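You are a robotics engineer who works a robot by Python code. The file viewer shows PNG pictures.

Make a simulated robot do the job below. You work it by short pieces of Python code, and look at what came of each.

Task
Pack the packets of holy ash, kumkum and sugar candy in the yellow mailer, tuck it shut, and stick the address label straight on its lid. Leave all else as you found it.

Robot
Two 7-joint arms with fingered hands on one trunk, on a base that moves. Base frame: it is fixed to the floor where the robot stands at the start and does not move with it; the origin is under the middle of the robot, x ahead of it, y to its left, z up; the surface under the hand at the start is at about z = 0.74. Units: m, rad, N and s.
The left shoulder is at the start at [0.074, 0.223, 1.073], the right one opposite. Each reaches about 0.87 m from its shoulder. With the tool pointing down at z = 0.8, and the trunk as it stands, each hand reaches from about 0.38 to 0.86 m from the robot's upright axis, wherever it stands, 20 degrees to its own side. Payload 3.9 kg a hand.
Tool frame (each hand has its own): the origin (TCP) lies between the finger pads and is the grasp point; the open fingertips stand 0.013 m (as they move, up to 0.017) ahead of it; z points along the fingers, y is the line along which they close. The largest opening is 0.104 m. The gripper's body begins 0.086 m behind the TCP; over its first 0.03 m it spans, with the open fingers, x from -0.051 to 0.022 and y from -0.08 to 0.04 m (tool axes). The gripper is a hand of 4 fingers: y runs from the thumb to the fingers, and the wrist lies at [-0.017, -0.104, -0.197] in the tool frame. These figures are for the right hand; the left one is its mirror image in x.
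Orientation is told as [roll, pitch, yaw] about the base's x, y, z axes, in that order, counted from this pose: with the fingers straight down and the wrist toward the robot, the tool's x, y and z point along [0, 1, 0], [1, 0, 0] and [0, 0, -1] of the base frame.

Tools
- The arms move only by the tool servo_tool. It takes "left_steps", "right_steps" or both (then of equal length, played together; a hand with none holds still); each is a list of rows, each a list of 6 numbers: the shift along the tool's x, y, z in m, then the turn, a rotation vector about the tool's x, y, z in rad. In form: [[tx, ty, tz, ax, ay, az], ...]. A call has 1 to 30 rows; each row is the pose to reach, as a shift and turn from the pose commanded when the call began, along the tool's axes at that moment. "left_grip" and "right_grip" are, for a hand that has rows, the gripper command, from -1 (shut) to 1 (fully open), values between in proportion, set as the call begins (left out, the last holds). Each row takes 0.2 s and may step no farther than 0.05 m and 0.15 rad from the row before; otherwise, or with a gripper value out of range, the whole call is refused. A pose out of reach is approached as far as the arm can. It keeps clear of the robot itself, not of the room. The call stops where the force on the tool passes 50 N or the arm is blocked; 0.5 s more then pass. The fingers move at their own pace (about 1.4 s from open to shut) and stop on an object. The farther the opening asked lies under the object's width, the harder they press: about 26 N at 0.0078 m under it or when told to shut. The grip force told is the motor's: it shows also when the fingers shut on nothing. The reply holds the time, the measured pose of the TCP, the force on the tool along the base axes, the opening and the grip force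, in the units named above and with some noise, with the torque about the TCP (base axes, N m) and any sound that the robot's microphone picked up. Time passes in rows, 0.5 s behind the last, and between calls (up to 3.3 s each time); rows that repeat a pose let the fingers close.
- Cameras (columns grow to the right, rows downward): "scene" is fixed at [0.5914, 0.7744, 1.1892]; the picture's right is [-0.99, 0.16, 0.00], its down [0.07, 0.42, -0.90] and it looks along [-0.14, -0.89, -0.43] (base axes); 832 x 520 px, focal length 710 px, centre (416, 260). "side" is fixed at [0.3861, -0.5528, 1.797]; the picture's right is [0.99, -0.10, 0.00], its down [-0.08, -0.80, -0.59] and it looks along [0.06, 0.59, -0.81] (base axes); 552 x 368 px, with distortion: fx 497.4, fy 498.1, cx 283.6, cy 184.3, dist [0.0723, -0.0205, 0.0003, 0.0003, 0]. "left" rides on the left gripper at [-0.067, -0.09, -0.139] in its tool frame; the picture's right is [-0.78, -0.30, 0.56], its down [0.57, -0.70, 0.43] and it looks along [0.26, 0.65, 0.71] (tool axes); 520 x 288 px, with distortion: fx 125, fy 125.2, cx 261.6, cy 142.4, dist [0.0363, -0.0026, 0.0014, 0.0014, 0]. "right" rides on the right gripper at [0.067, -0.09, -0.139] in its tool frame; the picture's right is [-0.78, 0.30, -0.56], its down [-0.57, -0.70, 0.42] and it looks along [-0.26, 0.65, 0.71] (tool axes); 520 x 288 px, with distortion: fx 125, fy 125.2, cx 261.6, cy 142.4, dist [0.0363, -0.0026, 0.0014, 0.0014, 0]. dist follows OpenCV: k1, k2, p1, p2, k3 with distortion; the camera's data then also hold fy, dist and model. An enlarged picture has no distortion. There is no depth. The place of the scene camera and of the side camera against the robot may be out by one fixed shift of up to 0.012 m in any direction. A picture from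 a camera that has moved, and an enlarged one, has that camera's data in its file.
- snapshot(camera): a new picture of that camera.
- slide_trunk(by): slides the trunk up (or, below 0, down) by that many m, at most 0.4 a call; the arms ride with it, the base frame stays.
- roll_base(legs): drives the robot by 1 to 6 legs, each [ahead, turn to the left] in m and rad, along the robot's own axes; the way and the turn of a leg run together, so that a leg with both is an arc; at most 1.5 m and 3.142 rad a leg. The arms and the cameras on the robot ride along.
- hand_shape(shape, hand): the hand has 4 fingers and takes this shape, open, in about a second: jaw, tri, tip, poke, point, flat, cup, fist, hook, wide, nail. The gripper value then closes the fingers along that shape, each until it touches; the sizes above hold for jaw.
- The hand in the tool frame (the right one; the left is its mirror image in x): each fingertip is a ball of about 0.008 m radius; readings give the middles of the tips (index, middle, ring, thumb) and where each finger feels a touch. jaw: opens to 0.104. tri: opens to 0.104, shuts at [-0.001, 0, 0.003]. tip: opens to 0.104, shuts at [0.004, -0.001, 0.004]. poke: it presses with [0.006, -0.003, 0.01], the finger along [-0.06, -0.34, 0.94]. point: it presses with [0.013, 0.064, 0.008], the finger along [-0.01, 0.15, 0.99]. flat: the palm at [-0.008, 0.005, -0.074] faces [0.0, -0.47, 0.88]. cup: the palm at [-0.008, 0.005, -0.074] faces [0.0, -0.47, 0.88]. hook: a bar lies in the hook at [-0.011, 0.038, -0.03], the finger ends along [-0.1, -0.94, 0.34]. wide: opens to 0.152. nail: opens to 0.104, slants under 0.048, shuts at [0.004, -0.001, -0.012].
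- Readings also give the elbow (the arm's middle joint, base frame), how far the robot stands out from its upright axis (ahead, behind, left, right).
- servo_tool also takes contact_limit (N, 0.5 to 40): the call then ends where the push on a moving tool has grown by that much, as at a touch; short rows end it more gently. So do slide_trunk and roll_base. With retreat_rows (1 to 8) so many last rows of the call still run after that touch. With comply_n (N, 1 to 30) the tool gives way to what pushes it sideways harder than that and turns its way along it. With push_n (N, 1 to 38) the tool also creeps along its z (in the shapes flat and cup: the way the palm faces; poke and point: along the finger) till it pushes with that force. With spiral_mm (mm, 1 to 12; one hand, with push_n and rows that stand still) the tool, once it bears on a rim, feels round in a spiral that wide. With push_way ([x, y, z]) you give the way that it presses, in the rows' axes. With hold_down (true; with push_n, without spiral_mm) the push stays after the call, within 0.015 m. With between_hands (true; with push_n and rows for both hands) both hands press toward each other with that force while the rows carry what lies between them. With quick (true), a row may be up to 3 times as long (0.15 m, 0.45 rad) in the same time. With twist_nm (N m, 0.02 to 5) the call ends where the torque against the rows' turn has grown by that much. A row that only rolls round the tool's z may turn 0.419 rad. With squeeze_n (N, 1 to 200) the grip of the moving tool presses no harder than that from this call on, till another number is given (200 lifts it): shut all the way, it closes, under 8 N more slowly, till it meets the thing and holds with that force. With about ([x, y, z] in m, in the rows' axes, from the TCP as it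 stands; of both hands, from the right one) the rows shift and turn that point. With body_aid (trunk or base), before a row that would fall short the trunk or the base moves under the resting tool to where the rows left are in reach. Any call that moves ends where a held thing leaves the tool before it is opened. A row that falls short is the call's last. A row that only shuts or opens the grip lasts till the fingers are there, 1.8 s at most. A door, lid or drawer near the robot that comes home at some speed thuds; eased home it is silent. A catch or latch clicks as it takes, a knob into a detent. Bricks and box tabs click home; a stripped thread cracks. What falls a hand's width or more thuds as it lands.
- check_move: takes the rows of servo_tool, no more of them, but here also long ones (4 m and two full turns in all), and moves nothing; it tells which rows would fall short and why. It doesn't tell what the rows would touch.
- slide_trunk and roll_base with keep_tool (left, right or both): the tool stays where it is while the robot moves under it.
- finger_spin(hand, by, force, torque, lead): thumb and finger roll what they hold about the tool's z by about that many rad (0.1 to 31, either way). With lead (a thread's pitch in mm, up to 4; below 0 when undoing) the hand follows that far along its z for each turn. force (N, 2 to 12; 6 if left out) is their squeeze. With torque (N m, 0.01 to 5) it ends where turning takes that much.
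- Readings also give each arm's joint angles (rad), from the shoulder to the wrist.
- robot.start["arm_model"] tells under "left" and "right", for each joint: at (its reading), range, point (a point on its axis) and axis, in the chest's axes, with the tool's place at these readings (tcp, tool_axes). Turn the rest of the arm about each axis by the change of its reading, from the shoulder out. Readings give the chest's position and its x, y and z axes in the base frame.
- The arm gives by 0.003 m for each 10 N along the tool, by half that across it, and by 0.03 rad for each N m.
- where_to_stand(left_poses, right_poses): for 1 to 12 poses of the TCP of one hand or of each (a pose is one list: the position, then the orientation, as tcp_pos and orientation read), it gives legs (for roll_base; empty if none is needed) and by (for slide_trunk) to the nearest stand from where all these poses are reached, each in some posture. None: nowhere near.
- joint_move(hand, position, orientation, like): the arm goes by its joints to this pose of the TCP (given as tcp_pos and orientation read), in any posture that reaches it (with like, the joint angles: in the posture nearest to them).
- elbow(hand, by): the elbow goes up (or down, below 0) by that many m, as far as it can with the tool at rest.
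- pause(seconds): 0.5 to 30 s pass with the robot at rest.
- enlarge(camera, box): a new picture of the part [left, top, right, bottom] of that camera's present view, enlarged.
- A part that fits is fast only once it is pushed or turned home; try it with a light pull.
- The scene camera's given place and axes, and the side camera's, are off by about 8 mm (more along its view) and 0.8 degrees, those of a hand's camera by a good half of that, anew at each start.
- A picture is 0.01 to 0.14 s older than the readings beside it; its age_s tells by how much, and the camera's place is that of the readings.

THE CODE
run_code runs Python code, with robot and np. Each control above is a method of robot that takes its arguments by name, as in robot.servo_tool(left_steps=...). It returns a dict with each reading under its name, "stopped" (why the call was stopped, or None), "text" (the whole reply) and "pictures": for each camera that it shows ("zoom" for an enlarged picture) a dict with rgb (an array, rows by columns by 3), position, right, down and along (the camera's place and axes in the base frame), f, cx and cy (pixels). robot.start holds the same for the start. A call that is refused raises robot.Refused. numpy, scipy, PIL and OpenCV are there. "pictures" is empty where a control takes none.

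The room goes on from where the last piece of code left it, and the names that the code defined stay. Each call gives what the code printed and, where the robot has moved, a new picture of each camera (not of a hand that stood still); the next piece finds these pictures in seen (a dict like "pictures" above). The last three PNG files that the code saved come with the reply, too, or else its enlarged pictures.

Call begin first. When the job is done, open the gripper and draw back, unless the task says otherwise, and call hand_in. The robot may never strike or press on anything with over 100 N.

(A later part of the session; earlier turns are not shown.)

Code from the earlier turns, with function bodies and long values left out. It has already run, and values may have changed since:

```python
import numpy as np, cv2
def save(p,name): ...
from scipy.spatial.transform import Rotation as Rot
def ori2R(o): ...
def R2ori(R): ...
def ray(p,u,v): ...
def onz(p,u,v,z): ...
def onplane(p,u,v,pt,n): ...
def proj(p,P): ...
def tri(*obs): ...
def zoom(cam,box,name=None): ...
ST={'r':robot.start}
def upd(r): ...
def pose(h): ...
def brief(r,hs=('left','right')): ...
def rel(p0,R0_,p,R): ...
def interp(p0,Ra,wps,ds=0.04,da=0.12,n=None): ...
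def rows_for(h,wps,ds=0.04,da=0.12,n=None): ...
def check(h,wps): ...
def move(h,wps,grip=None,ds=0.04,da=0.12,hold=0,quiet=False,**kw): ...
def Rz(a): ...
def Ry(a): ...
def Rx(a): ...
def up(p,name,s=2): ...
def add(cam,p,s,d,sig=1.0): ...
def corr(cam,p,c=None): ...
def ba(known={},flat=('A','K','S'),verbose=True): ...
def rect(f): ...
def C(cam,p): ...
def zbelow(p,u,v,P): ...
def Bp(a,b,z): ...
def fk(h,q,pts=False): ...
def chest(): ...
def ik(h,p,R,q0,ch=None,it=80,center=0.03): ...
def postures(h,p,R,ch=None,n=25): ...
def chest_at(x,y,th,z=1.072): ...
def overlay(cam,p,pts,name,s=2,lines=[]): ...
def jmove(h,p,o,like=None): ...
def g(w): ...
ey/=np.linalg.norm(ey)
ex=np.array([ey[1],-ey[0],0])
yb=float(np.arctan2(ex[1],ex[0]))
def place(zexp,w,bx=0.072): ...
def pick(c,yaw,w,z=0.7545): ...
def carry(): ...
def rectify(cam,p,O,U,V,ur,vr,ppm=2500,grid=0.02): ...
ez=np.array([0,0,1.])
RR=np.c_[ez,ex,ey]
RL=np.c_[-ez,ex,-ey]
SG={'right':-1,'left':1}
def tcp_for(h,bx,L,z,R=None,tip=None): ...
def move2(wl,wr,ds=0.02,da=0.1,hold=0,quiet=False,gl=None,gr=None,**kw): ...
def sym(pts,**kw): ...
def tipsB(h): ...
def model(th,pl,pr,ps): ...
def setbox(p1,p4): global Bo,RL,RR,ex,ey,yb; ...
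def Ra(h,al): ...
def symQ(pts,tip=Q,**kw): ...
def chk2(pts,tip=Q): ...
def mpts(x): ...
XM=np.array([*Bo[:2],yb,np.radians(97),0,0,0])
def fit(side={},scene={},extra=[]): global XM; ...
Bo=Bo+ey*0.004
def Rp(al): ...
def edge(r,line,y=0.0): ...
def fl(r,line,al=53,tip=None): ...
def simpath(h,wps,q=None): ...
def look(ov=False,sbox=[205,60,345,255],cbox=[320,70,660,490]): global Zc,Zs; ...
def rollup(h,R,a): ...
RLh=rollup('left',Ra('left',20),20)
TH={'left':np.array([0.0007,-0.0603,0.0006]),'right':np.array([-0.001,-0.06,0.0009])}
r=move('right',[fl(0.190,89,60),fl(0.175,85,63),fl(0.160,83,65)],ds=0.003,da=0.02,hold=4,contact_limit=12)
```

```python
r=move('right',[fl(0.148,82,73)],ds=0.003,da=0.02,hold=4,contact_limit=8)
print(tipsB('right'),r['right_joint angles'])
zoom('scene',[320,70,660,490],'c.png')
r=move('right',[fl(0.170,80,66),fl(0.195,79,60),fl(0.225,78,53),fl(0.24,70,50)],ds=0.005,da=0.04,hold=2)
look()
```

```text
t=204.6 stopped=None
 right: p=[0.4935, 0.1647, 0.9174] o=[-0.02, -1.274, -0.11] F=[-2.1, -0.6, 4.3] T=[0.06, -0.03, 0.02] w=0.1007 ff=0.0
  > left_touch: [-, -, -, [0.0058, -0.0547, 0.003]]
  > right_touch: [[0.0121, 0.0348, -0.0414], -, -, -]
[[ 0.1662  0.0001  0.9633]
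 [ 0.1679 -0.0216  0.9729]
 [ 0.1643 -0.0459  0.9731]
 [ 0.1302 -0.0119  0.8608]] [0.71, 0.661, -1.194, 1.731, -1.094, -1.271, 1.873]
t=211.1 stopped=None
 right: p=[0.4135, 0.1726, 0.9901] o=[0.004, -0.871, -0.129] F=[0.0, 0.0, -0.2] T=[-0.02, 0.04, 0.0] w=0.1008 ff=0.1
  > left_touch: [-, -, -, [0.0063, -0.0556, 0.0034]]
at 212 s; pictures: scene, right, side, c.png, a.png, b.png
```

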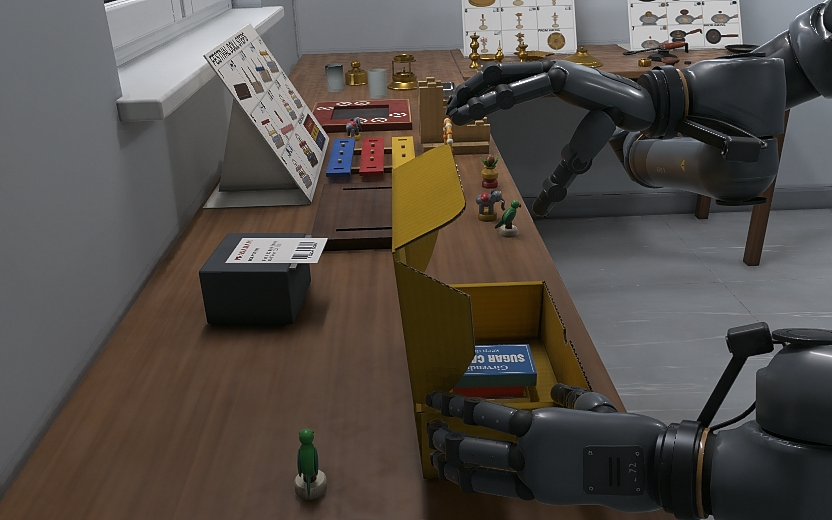

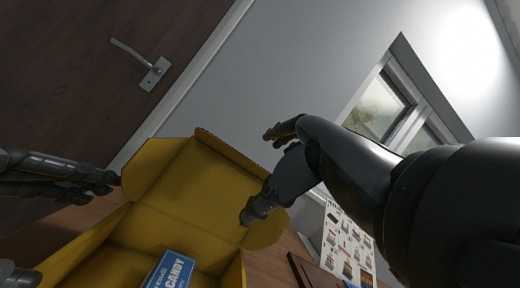

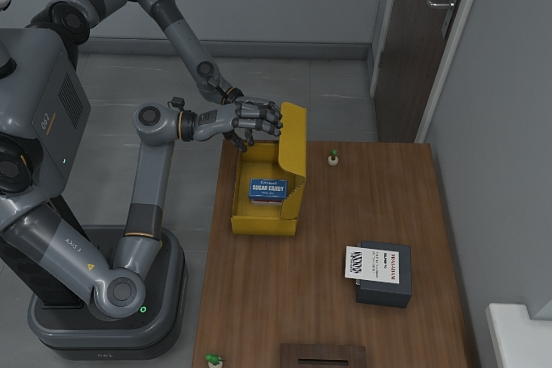

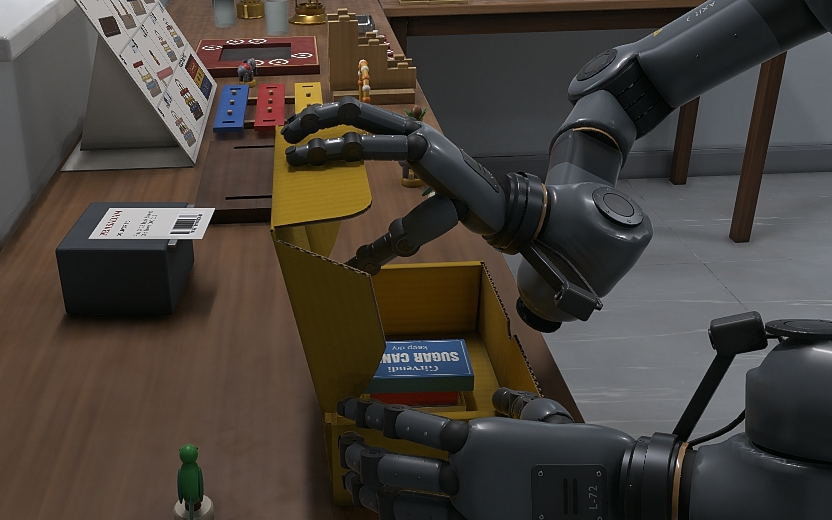

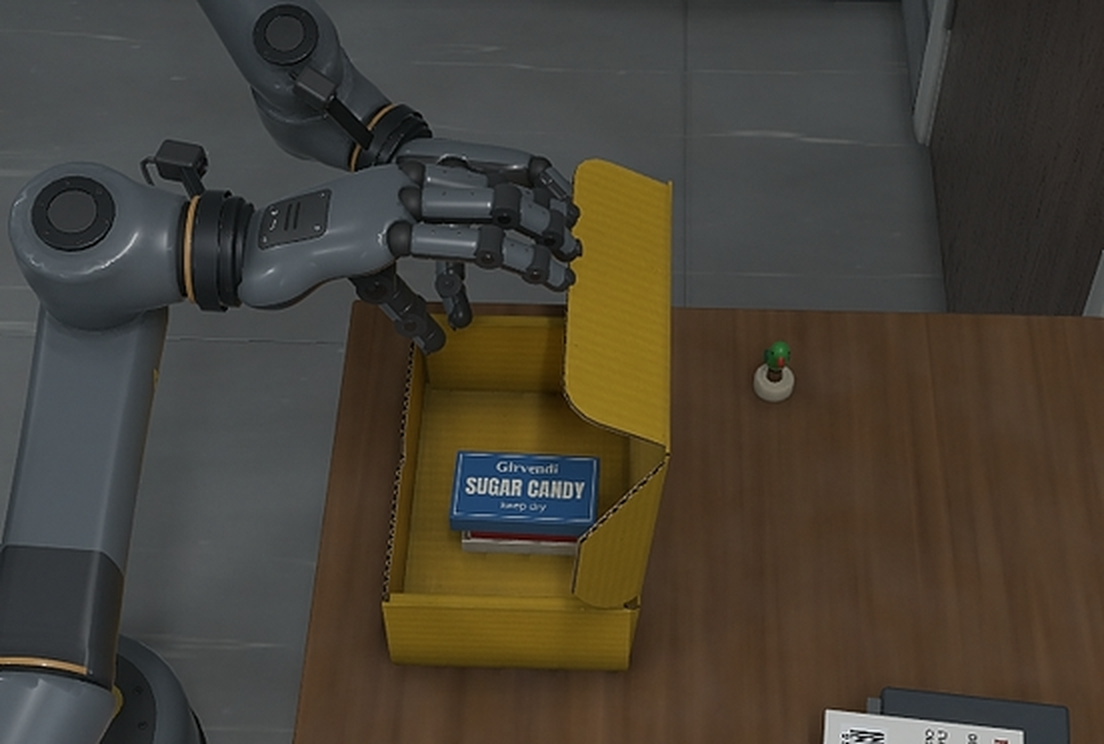

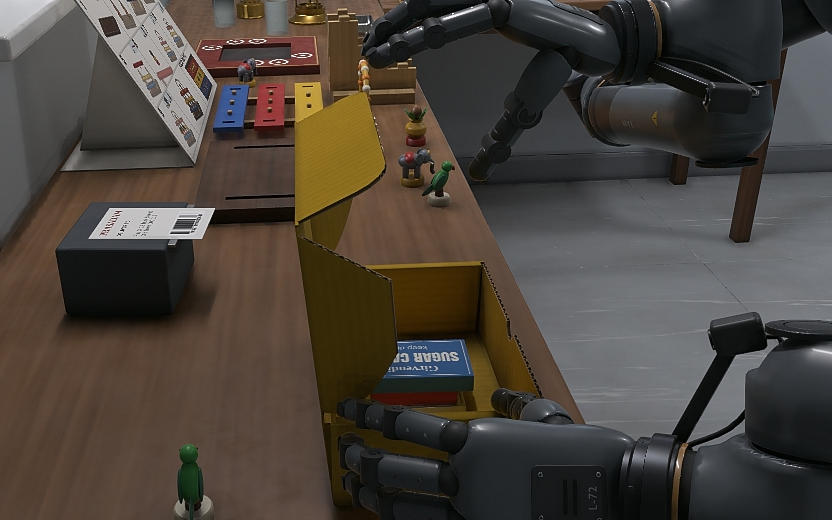

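```python
fit(side=dict(B4=(381,605),cr=(669,450),cl=(671,182),wr=(579,543),b4=(390,662)),scene=dict(B4=(484,261),cl=(297,225),wl=(391,279),fr=(365,93)))
p,R=pose('left')
r=move('left',[(p+[0,0,0.02],R),(tcp_for('left',0.13,0.22,0.92),RL)],grip=1,ds=0.015)
wp=[(Bp(0.05,-0.2,1.02),Rp(50)),(Bp(0.05,-0.24,0.99),ori2R([0,-0.3,yb+0.2])),(Bp(0.04,-0.24,0.97),ori2R([0.6,0,yb+0.2])),(tcp_for('right',0.13,0.22,0.93),RR)]
c=check('right',wp)
if 'every row' in c['text']:
    r=move('right',wp,grip=1,ds=0.03); print(r['right_joint angles'],r['right_elbow'])
    for h in('left','right'):
        r=upd(robot.hand_shape(shape='poke',hand=h)); print(r[h+'_fingertips'],r[h+'_grip_width'])
    up(zoom('side',[180,180,340,330]),'a.png'); zoom('scene',[340,100,600,260],'b.png')
```

```text
box [0.3499 0.1945 0.815 ] -0.1344837452969506 0.234
lid,wl,wr,flap [98.3 55.9 43.5 71. ] res [ 0.  -1.2 -0.7  0.8 -0.8 -1.4  1.7 -2.5  0.4  1.   0.2 -0.7  0.5  0.6 -2.  -1.8  0.5 -0.3]
t=216.9 stopped=None
 left: p=[0.4502, 0.4071, 0.9302] o=[-1.56, -0.01, -0.136] F=[0.0, 0.5, 0.0] T=[-0.03, 0.01, 0.04] w=0.0948 ff=0.0
right hand would fall short: row 1, 2, 3, 4 (row 1: joint 4 at its end (1 is at the shoulder); short by 0.032 m and 0.0 rad; another posture of the arm reaches the last pose; with body_aid the robot looks for a place from which the rows are in reach)
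right fingertips at the last pose, as now bent (base frame): [[0.448, -0.042, 0.954], [0.45, -0.041, 0.931], [0.448, -0.045, 0.907], [0.33, -0.027, 0.942]]
at 217 s; pictures: scene, left, side, a.png, b.png
```

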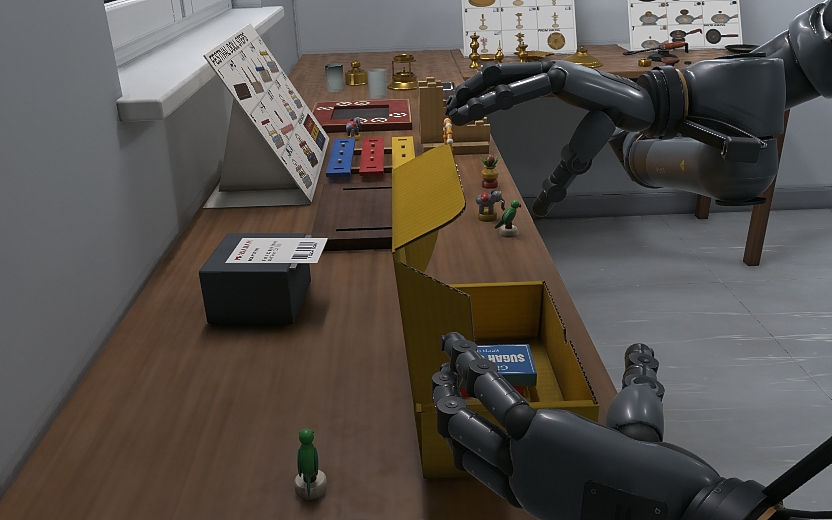

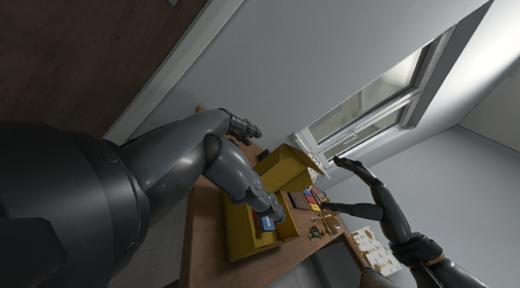

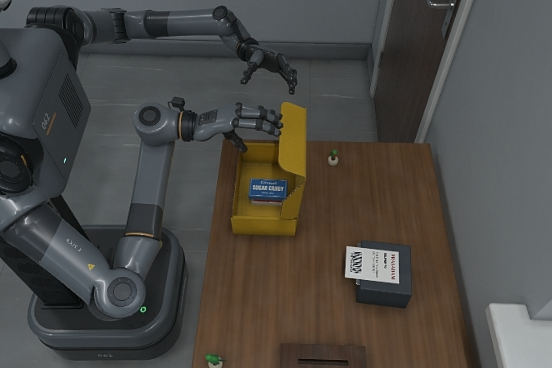

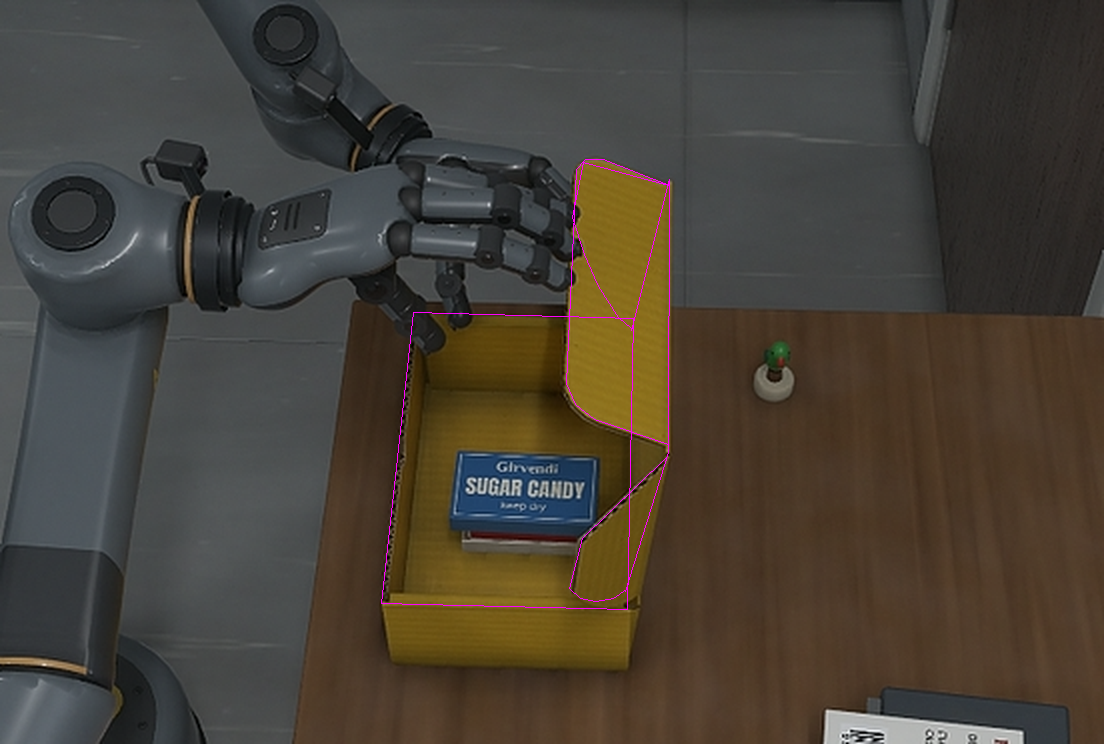

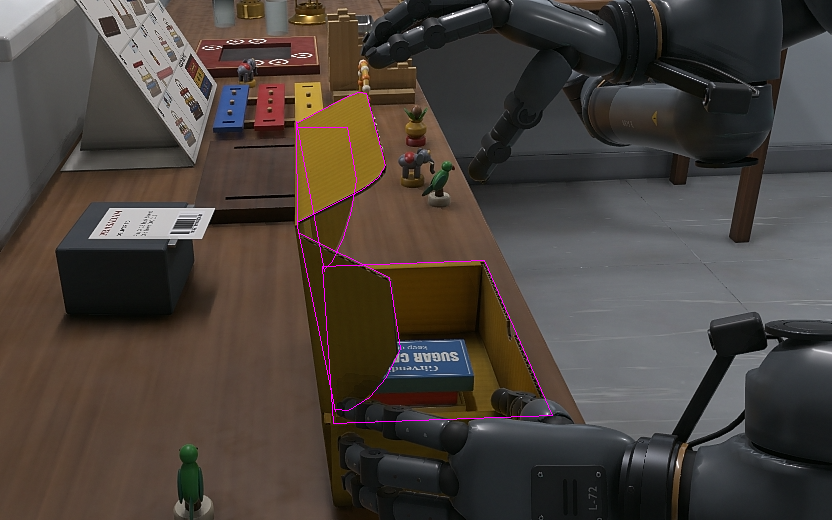

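```python
wp=[(Bp(0.085,-0.03,1.04),Rp(50)),(Bp(0.10,-0.21,1.04),Rp(48)),(Bp(0.08,-0.25,0.99),ori2R([0,-0.3,yb+0.2])),(Bp(0.06,-0.25,0.97),ori2R([0.6,0,yb+0.2])),(tcp_for('right',0.13,0.22,0.93),RR)]
c=check('right',wp)
if 'every row' in c['text']:
    r=move('right',wp,grip=1,ds=0.03); print(r['right_joint angles'],r['right_elbow'])
    for h in('left','right'):
        r=upd(robot.hand_shape(shape='poke',hand=h)); print(r[h+'_fingertips'],r[h+'_grip_width'])
    up(zoom('side',[180,180,340,330]),'a.png'); zoom('scene',[340,100,600,260],'b.png')
```

```text
every row is in reach
right fingertips at the last pose, as now bent (base frame): [[0.448, -0.042, 0.954], [0.45, -0.041, 0.931], [0.448, -0.045, 0.907], [0.33, -0.027, 0.942]]
t=225.7 stopped=None
 right: p=[0.3897, -0.037, 0.9417] o=[1.566, -0.002, -0.137] F=[0.2, 0.2, 0.2] T=[0.01, -0.02, -0.01] w=0.1008 ff=0.0
[-0.031, 0.733, 0.239, 1.979, 1.986, -0.881, 0.567] [-0.0826, -0.1694, 0.8555]
[[-0.0054, -0.0062, 0.0017], [0.0113, -0.0027, -0.0443], [0.0301, -0.0073, -0.0496], [-0.0185, 0.0028, -0.0343]] 0.0
[[0.0056, -0.0056, 0.0011], [-0.011, -0.0028, -0.0398], [-0.0296, -0.0069, -0.048], [0.0186, 0.002, -0.0346]] 0.0
at 229 s; pictures: scene, right, left, side, a.png, b.png
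```

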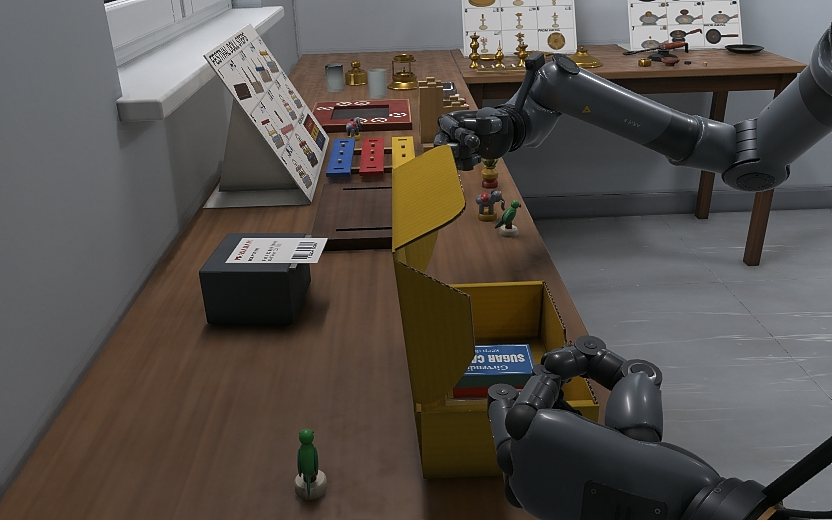

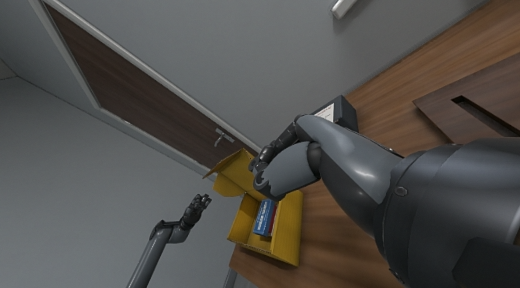

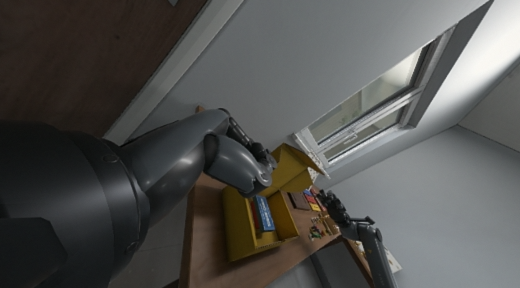

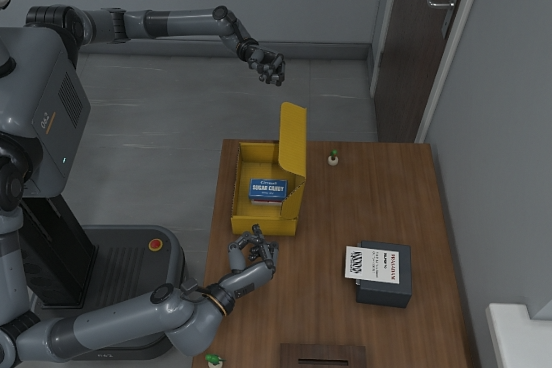

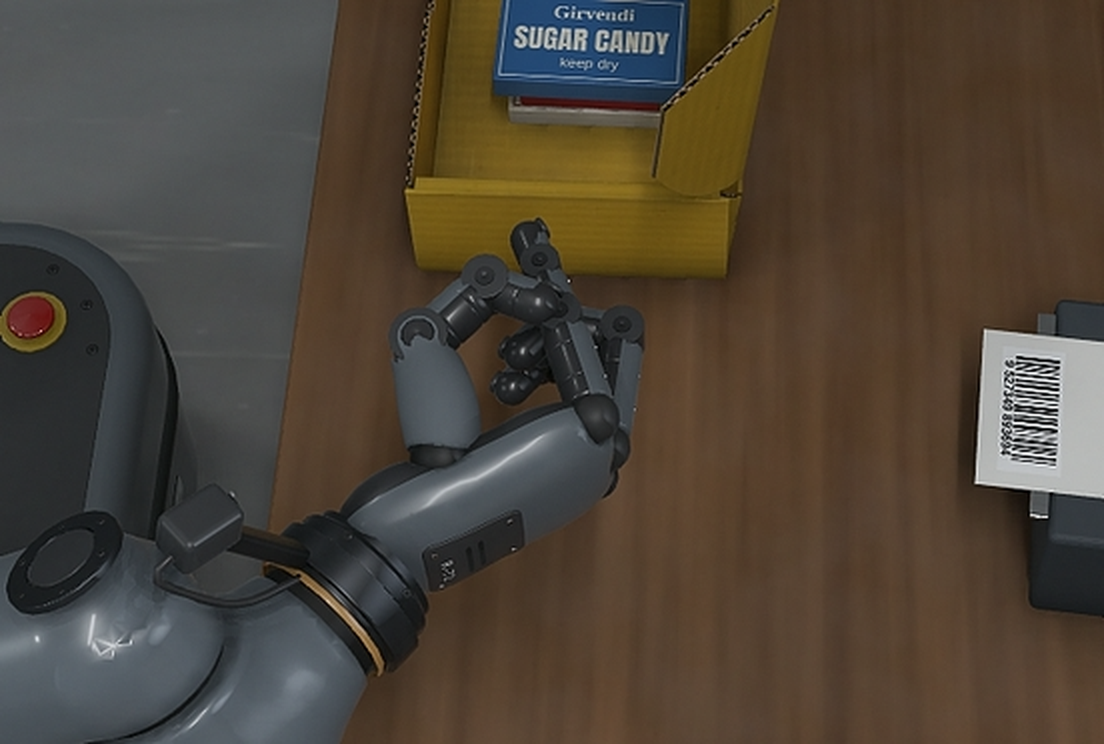

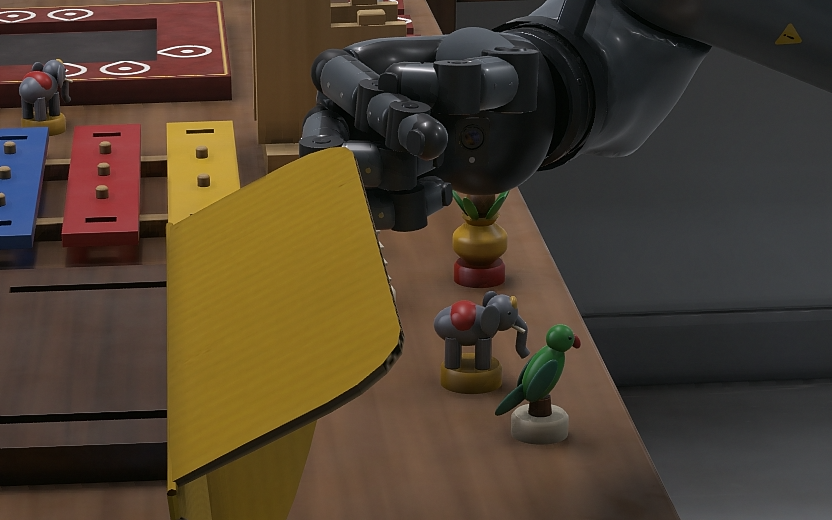

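```python
PK={'left':np.array([-0.0054,-0.0062,0.0017]),'right':np.array([0.0056,-0.0056,0.0011])}
def wingpose(h,th,ph,s=0.103,d=0.04,t=0.0095,al=15,roll=15,dr=0.0):
    th,ph=np.radians([th,ph]); H=Bp(0.1485,0,0.8165); u=-ex*np.cos(th)+ez*np.sin(th); n=-ex*np.sin(th)-ez*np.cos(th)
    v=u*s+n*(d*np.sin(ph)-t*np.cos(ph)); v=v*(1-dr/np.linalg.norm(v))
    P=H+v+ey*SG[h]*(0.105+d*np.cos(ph)+t*np.sin(ph))
    R=rollup(h,Ra(h,al),roll); return (P-R@PK[h],R)
def wings(seq,**kw):
    return move2([wingpose('left',a[0],a[1],**(a[3] if len(a)>3 else {})) for a in seq],[wingpose('right',a[0],a[2],**(a[3] if len(a)>3 else {})) for a in seq],**kw)
a={h+'_steps':rows_for(h,[wingpose(h,98,50,t=0.04),wingpose(h,98,100),wingpose(h,60,100),wingpose(h,28,100)],n=1) for h in('left','right')}
print(robot.check_move(**a)['text'])
r=wings([(98,56,43.5,dict(t=0.045)),(98,56,43.5,dict(t=0.014))],ds=0.012,hold=1)
print(tipsB('left')[0],tipsB('right')[0],r['left_joint angles'],r['right_joint angles'])
r=wings([(98,56,43.5),(98,71,58.5),(98,87,75),(98,94,88),(98,99,99)],ds=0.003,hold=4,contact_limit=10)
print(tipsB('left')[0],tipsB('right')[0])
XM[4:6]=np.radians(99); look(True)
```

```text
every row is in reach
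left fingertips at the last pose, as now bent (base frame): [[0.391, 0.301, 0.83], [0.398, 0.346, 0.826], [0.395, 0.358, 0.809], [0.403, 0.328, 0.851]]
right fingertips at the last pose, as now bent (base frame): [[0.373, 0.084, 0.83], [0.359, 0.042, 0.824], [0.351, 0.032, 0.807], [0.367, 0.053, 0.851]]
t=232.4 stopped=None
 left: p=[0.5112, 0.3175, 0.9181] o=[-1.325, -0.065, 0.116] F=[0.1, 0.2, 0.5] T=[-0.04, -0.02, 0.0] w=0.0 ff=0.1
 right: p=[0.4792, 0.0287, 0.9164] o=[1.323, -0.062, -0.385] F=[1.0, -0.1, 0.2] T=[0.01, -0.01, 0.01] w=0.0 ff=0.0
[0.1302 0.1417 0.9234] [ 0.1397 -0.1444  0.9212] [1.098, 1.456, -1.328, 2.049, 2.356, 0.229, 0.569] [0.159, 0.768, -0.197, 2.039, 1.044, -0.508, 1.178]
t=237.1 stopped=None
 left: p=[0.4913, 0.2905, 0.9193] o=[-1.315, -0.066, 0.116] F=[0.4, 2.9, -0.2] T=[-0.03, -0.04, 0.03] w=0.0 ff=0.0
 right: p=[0.4617, 0.0661, 0.9208] o=[1.321, -0.068, -0.387] F=[-0.5, -3.1, 0.7] T=[0.01, -0.03, -0.03] w=0.0 ff=0.1
  > left_touch: [[-0.0107, 0.0031, 0.0117], -, -, -]
  > right_touch: [[0.0103, 0.0003, 0.0105], -, -, -]
[0.1276 0.1098 0.9257] [ 0.1293 -0.1072  0.9262]
at 237 s; pictures: scene, right, left, side, a.png, b.png
```

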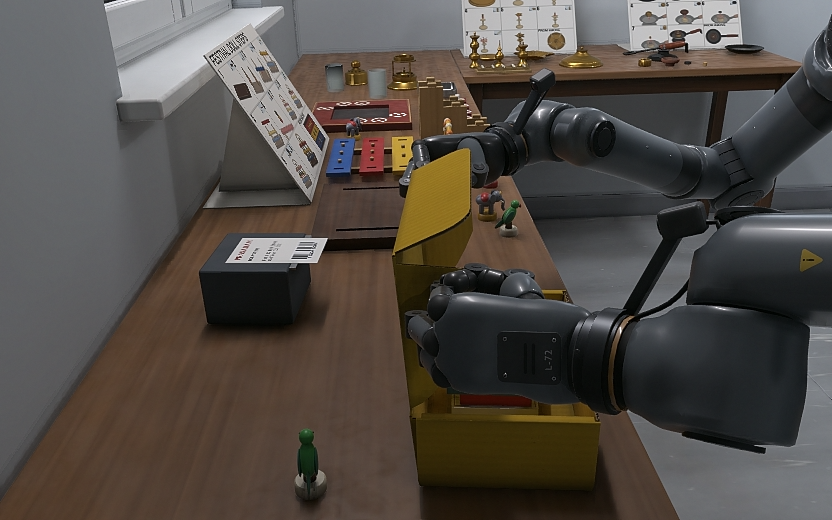

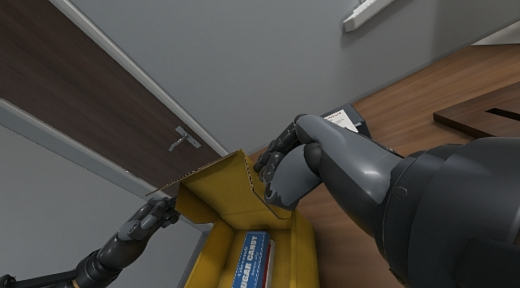

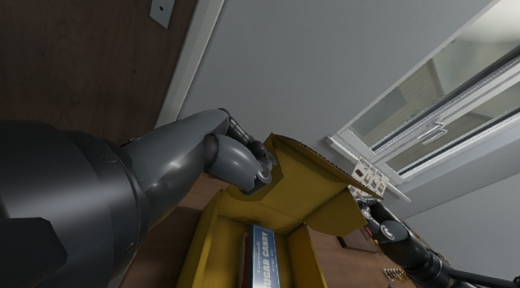

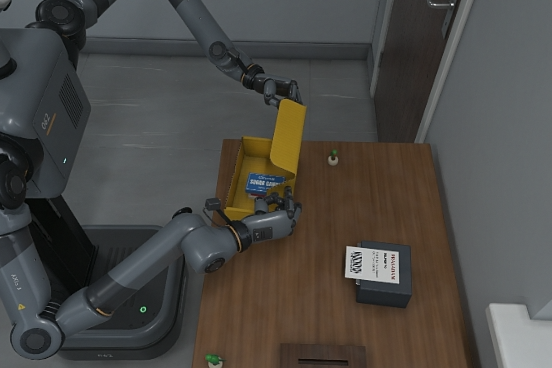

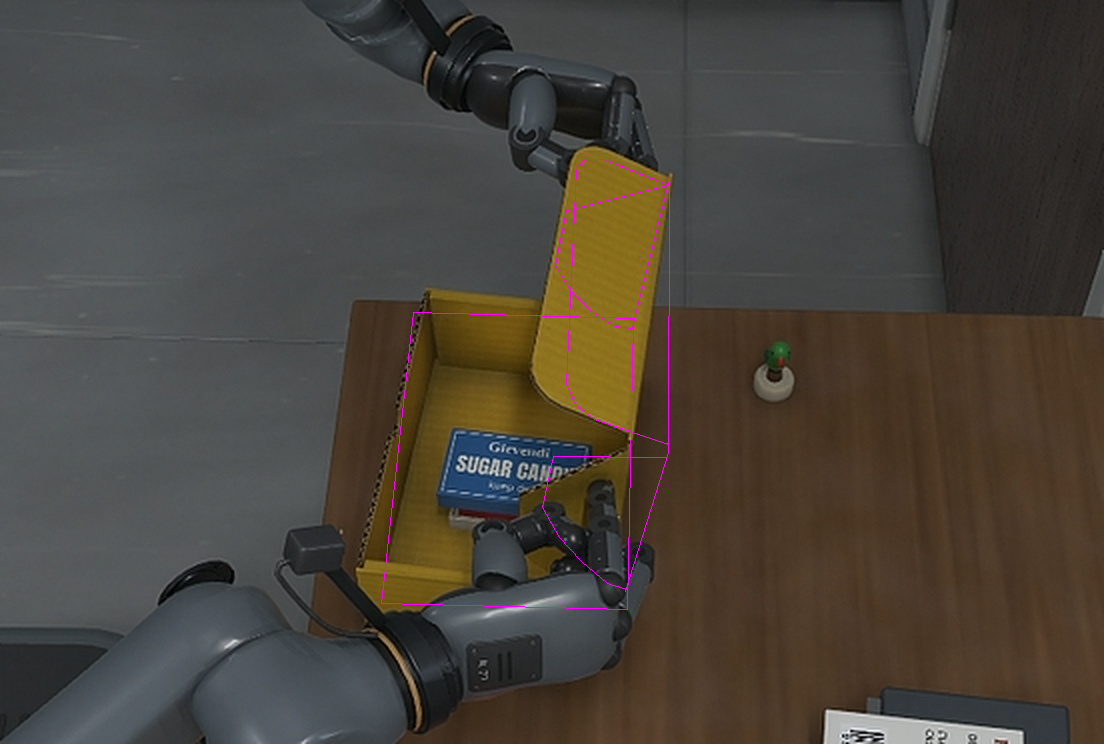

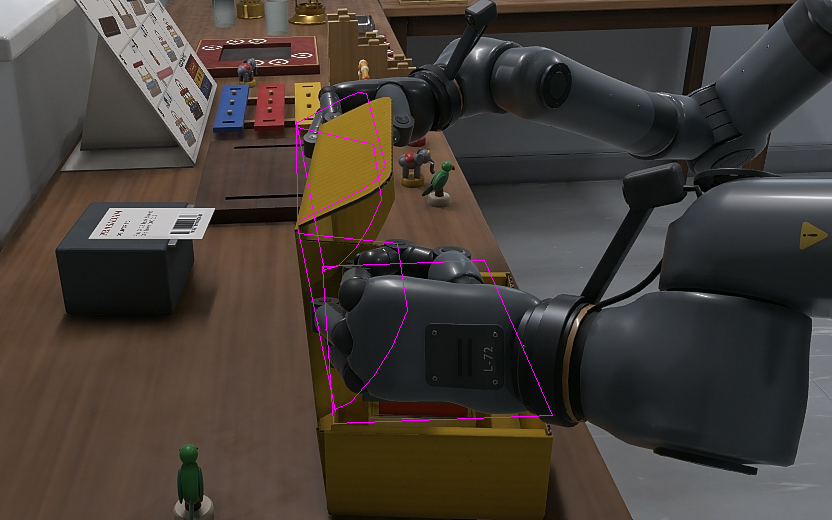

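```python
fit(side=dict(B1=(425,289),B4=(356,568),cr=(633,443),cl=(671,175),wr=(520,494)),scene=dict(b1=(547,511),b2=(329,516),cl=(298,227),B1=(551,425),fr=(388,97)))
def touchB(h,i=0):
    p,R=pose(h); T=p+R@np.array(ST['r'][h+'_touch'][i]); return np.array([(T-Bo)@ex,(T-Bo)@ey,T[2]])
def onwing(T):
    th=XM[3]; a,b=T[0]-0.1485,T[2]-0.8165; s=-a*np.cos(th)+b*np.sin(th); n=-a*np.sin(th)-b*np.cos(th); l=abs(T[1])-0.105
    return 's',round(s,4),'d',round(np.hypot(n,l),4),'phi',round(np.degrees(np.arctan2(n,l)),1)
for h in('left','right'): print(h,touchB(h),onwing(touchB(h)),tipsB(h)[0])
zl=zoom('left',[180,100,400,288]); zr=zoom('right',[120,120,340,288])
overlay('left',zl,[],'b.png',lines=model(*np.degrees(XM[3:]))); overlay('right',zr,[],'c.png',lines=model(*np.degrees(XM[3:])))
```

```text
box [0.3467 0.2144 0.815 ] -0.22643253645302 0.234
lid,wl,wr,flap [97.  99.  64.9 71.2] res [-1.1  1.5  0.6  3.4 -0.1  0.4 -0.8 -0.2  1.3 -0.3 -4.4  5.3  0.4 -4.9 -0.5  0.3  0.8  7.4  0.7 -0.3]
left [0.131  0.0943 0.9269] ('s', np.float64(0.1074), 'd', np.float64(0.0327), 'phi', np.float64(109.1)) [0.1245 0.1025 0.9257]
right [ 0.1472 -0.1061  0.9282] ('s', np.float64(0.1107), 'd', np.float64(0.015), 'phi', np.float64(85.9)) [ 0.1461 -0.1134  0.9262]
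at 237 s; pictures: a.png, b.png, c.png
```

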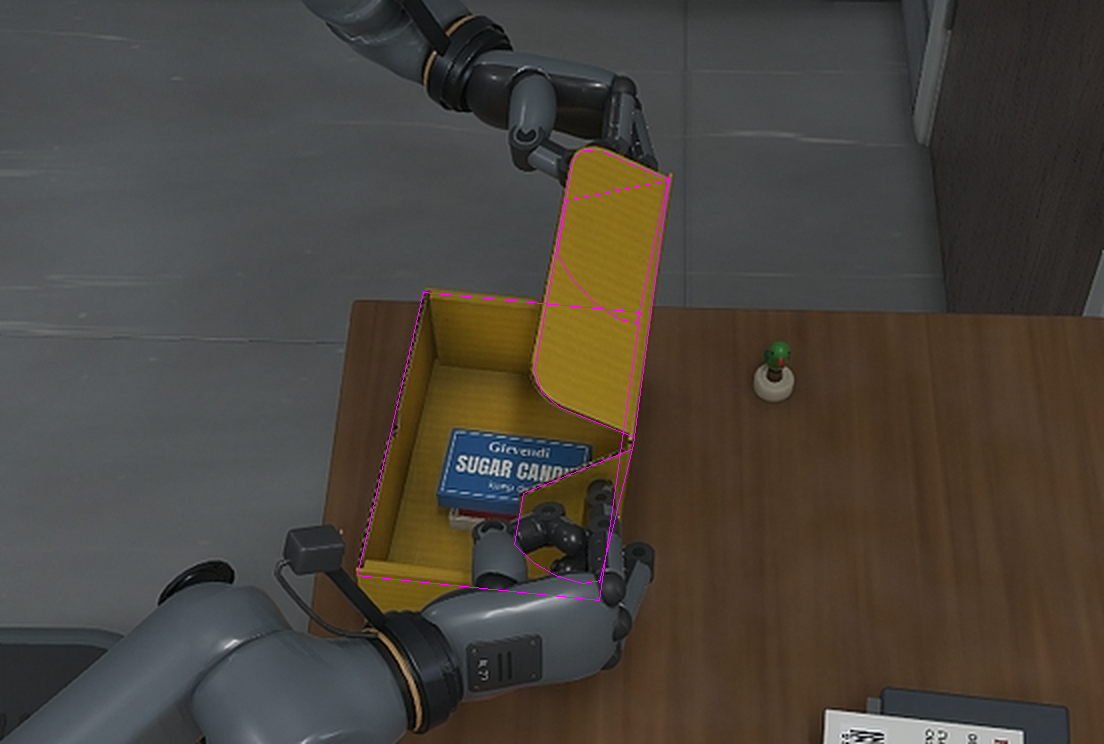

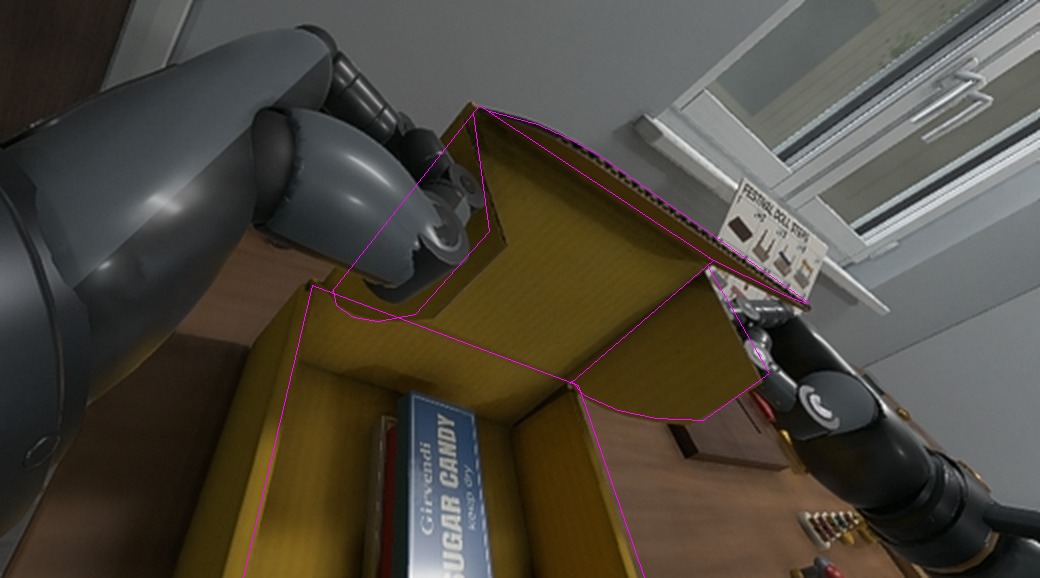

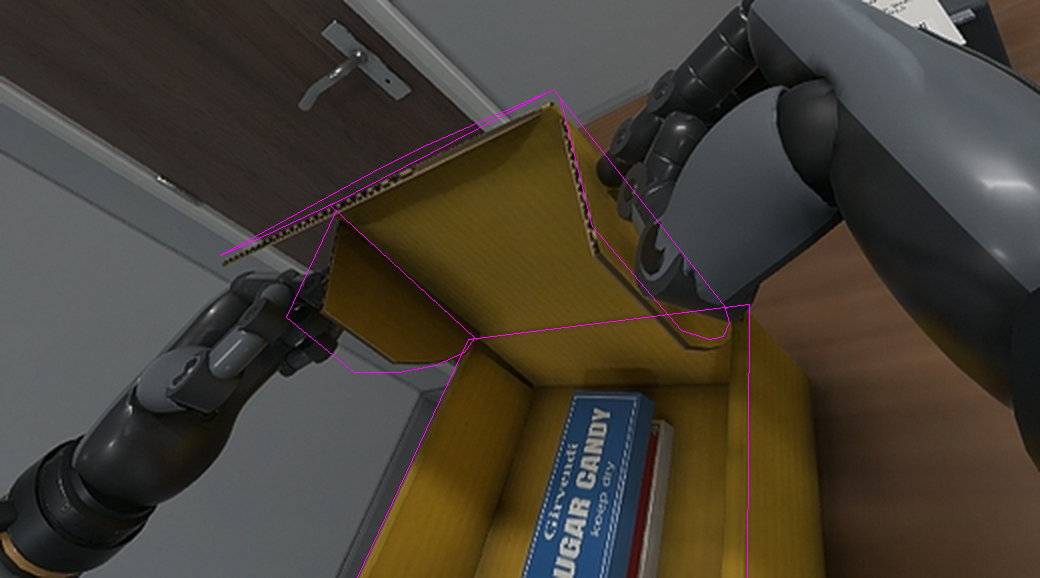

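```python
pl_,Rl_=pose('left'); pr_,Rr_=pose('right')
r=move2([(pl_+ey*0.012,Rl_),(pl_+ey*0.06,Rl_)],[(pr_-ey*0.008,Rr_),(pr_-ey*0.085,Rr_)],ds=0.005,hold=1)
r=upd(robot.hand_shape(shape='jaw',hand='right'))
look()
zl=zoom('left',[180,100,400,288]); up(zl,'c.png')
```

```text
t=241.5 stopped=None
 left: p=[0.5048, 0.3475, 0.9197] o=[-1.315, -0.066, 0.116] F=[-0.8, 0.7, 0.1] T=[-0.01, 0.03, -0.02] w=0.0 ff=0.1
 right: p=[0.4414, -0.015, 0.92] o=[1.319, -0.068, -0.385] F=[-0.9, -0.2, -0.1] T=[0.03, 0.01, -0.03] w=0.0 ff=0.0
at 243 s; pictures: scene, right, left, side, a.png, b.png, c.png
```

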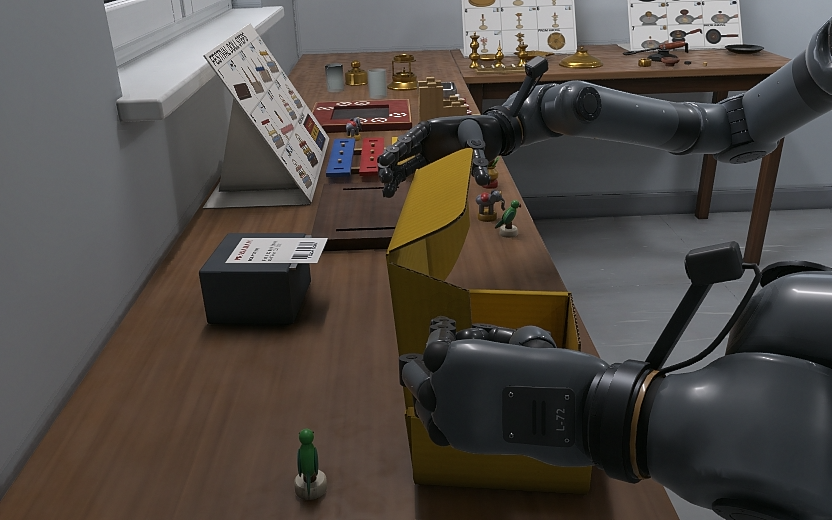

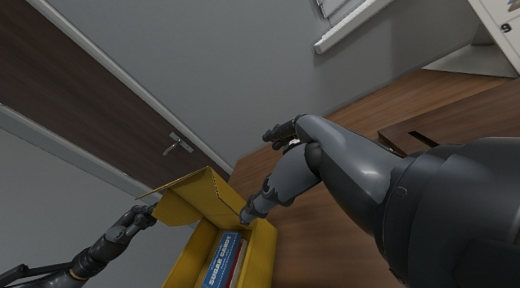

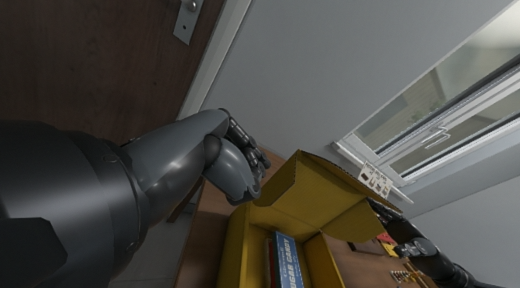

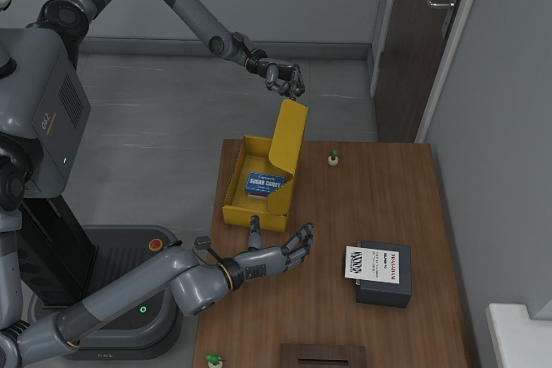

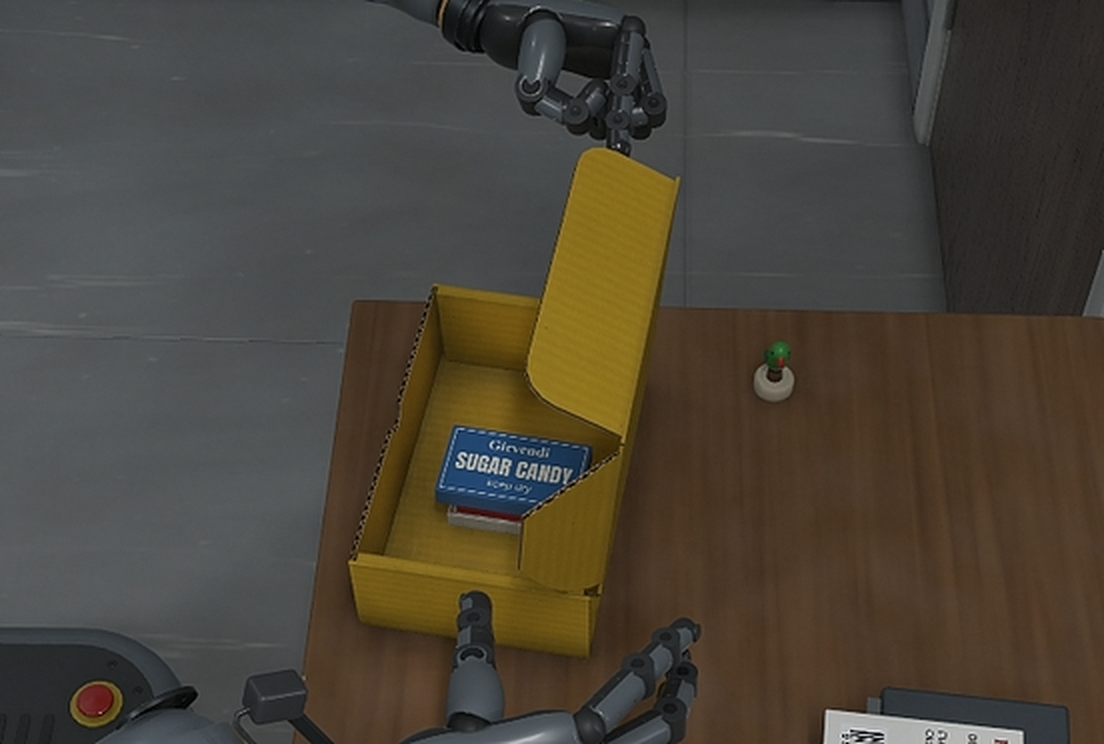

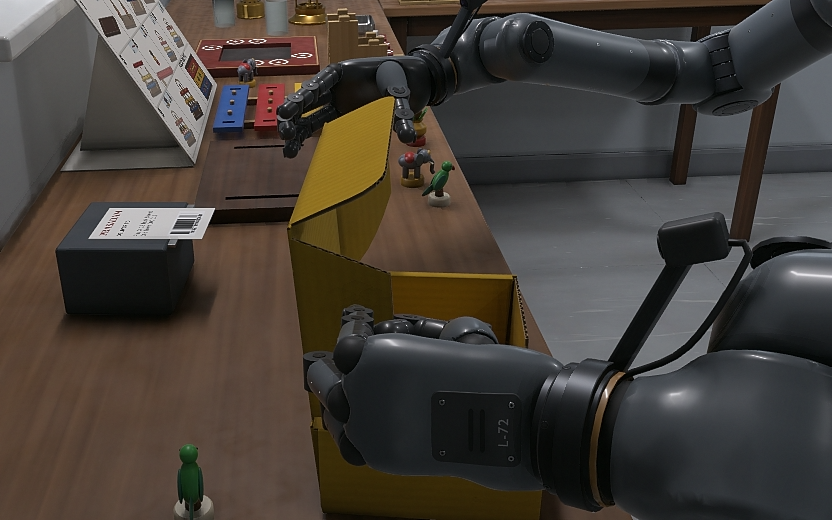

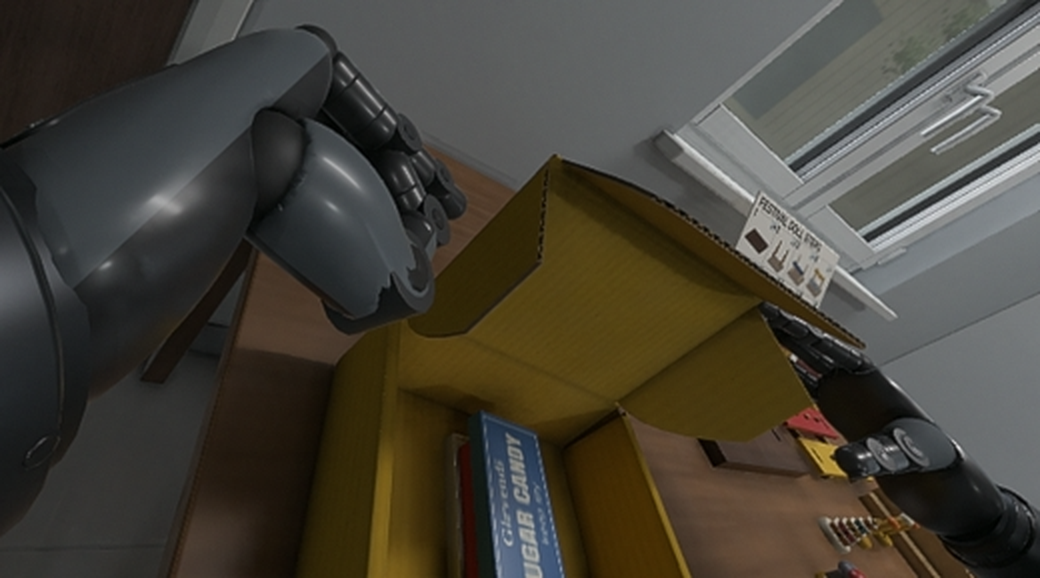

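```python
def ex_(cam,p,d,s=2): return [(C(cam,p),k,(np.array(v)+0.5)/s) for k,v in d.items()]
fit(side=dict(B1=(434,284),B4=(348,562),cr=(622,444),cl=(679,178),wr=(523,517),B3=(601,597),b3=(589,657)),scene=dict(b2=(324,512),cl=(289,227),wl=(390,273),B4=(516,275),fr=(390,97)),extra=ex_('left',zl,dict(wl=(541,262),wr=(815,406),cl=(556,156))))
overlay('left',zl,[],'c.png',lines=model(*np.degrees(XM[3:])))
```

```text
box [0.3477 0.223  0.815 ] -0.27509185232329403 0.23400000000000004
lid,wl,wr,flap [97.2 74.9 46.2 70.1] res [-1.2 -0.2  0.6 -0.   0.2 -1.  -1.2 -1.5  1.  -1.1 -6.3  0.  -0.5  0.8 -1.   0.1  1.4  0.6 -1.  -1.3 -0.5 -1.   3.7 -0.6  0.5 -7.1  2.8 -4.1  2.2 -0.9]
at 243 s; pictures: a.png, b.png, c.png
```

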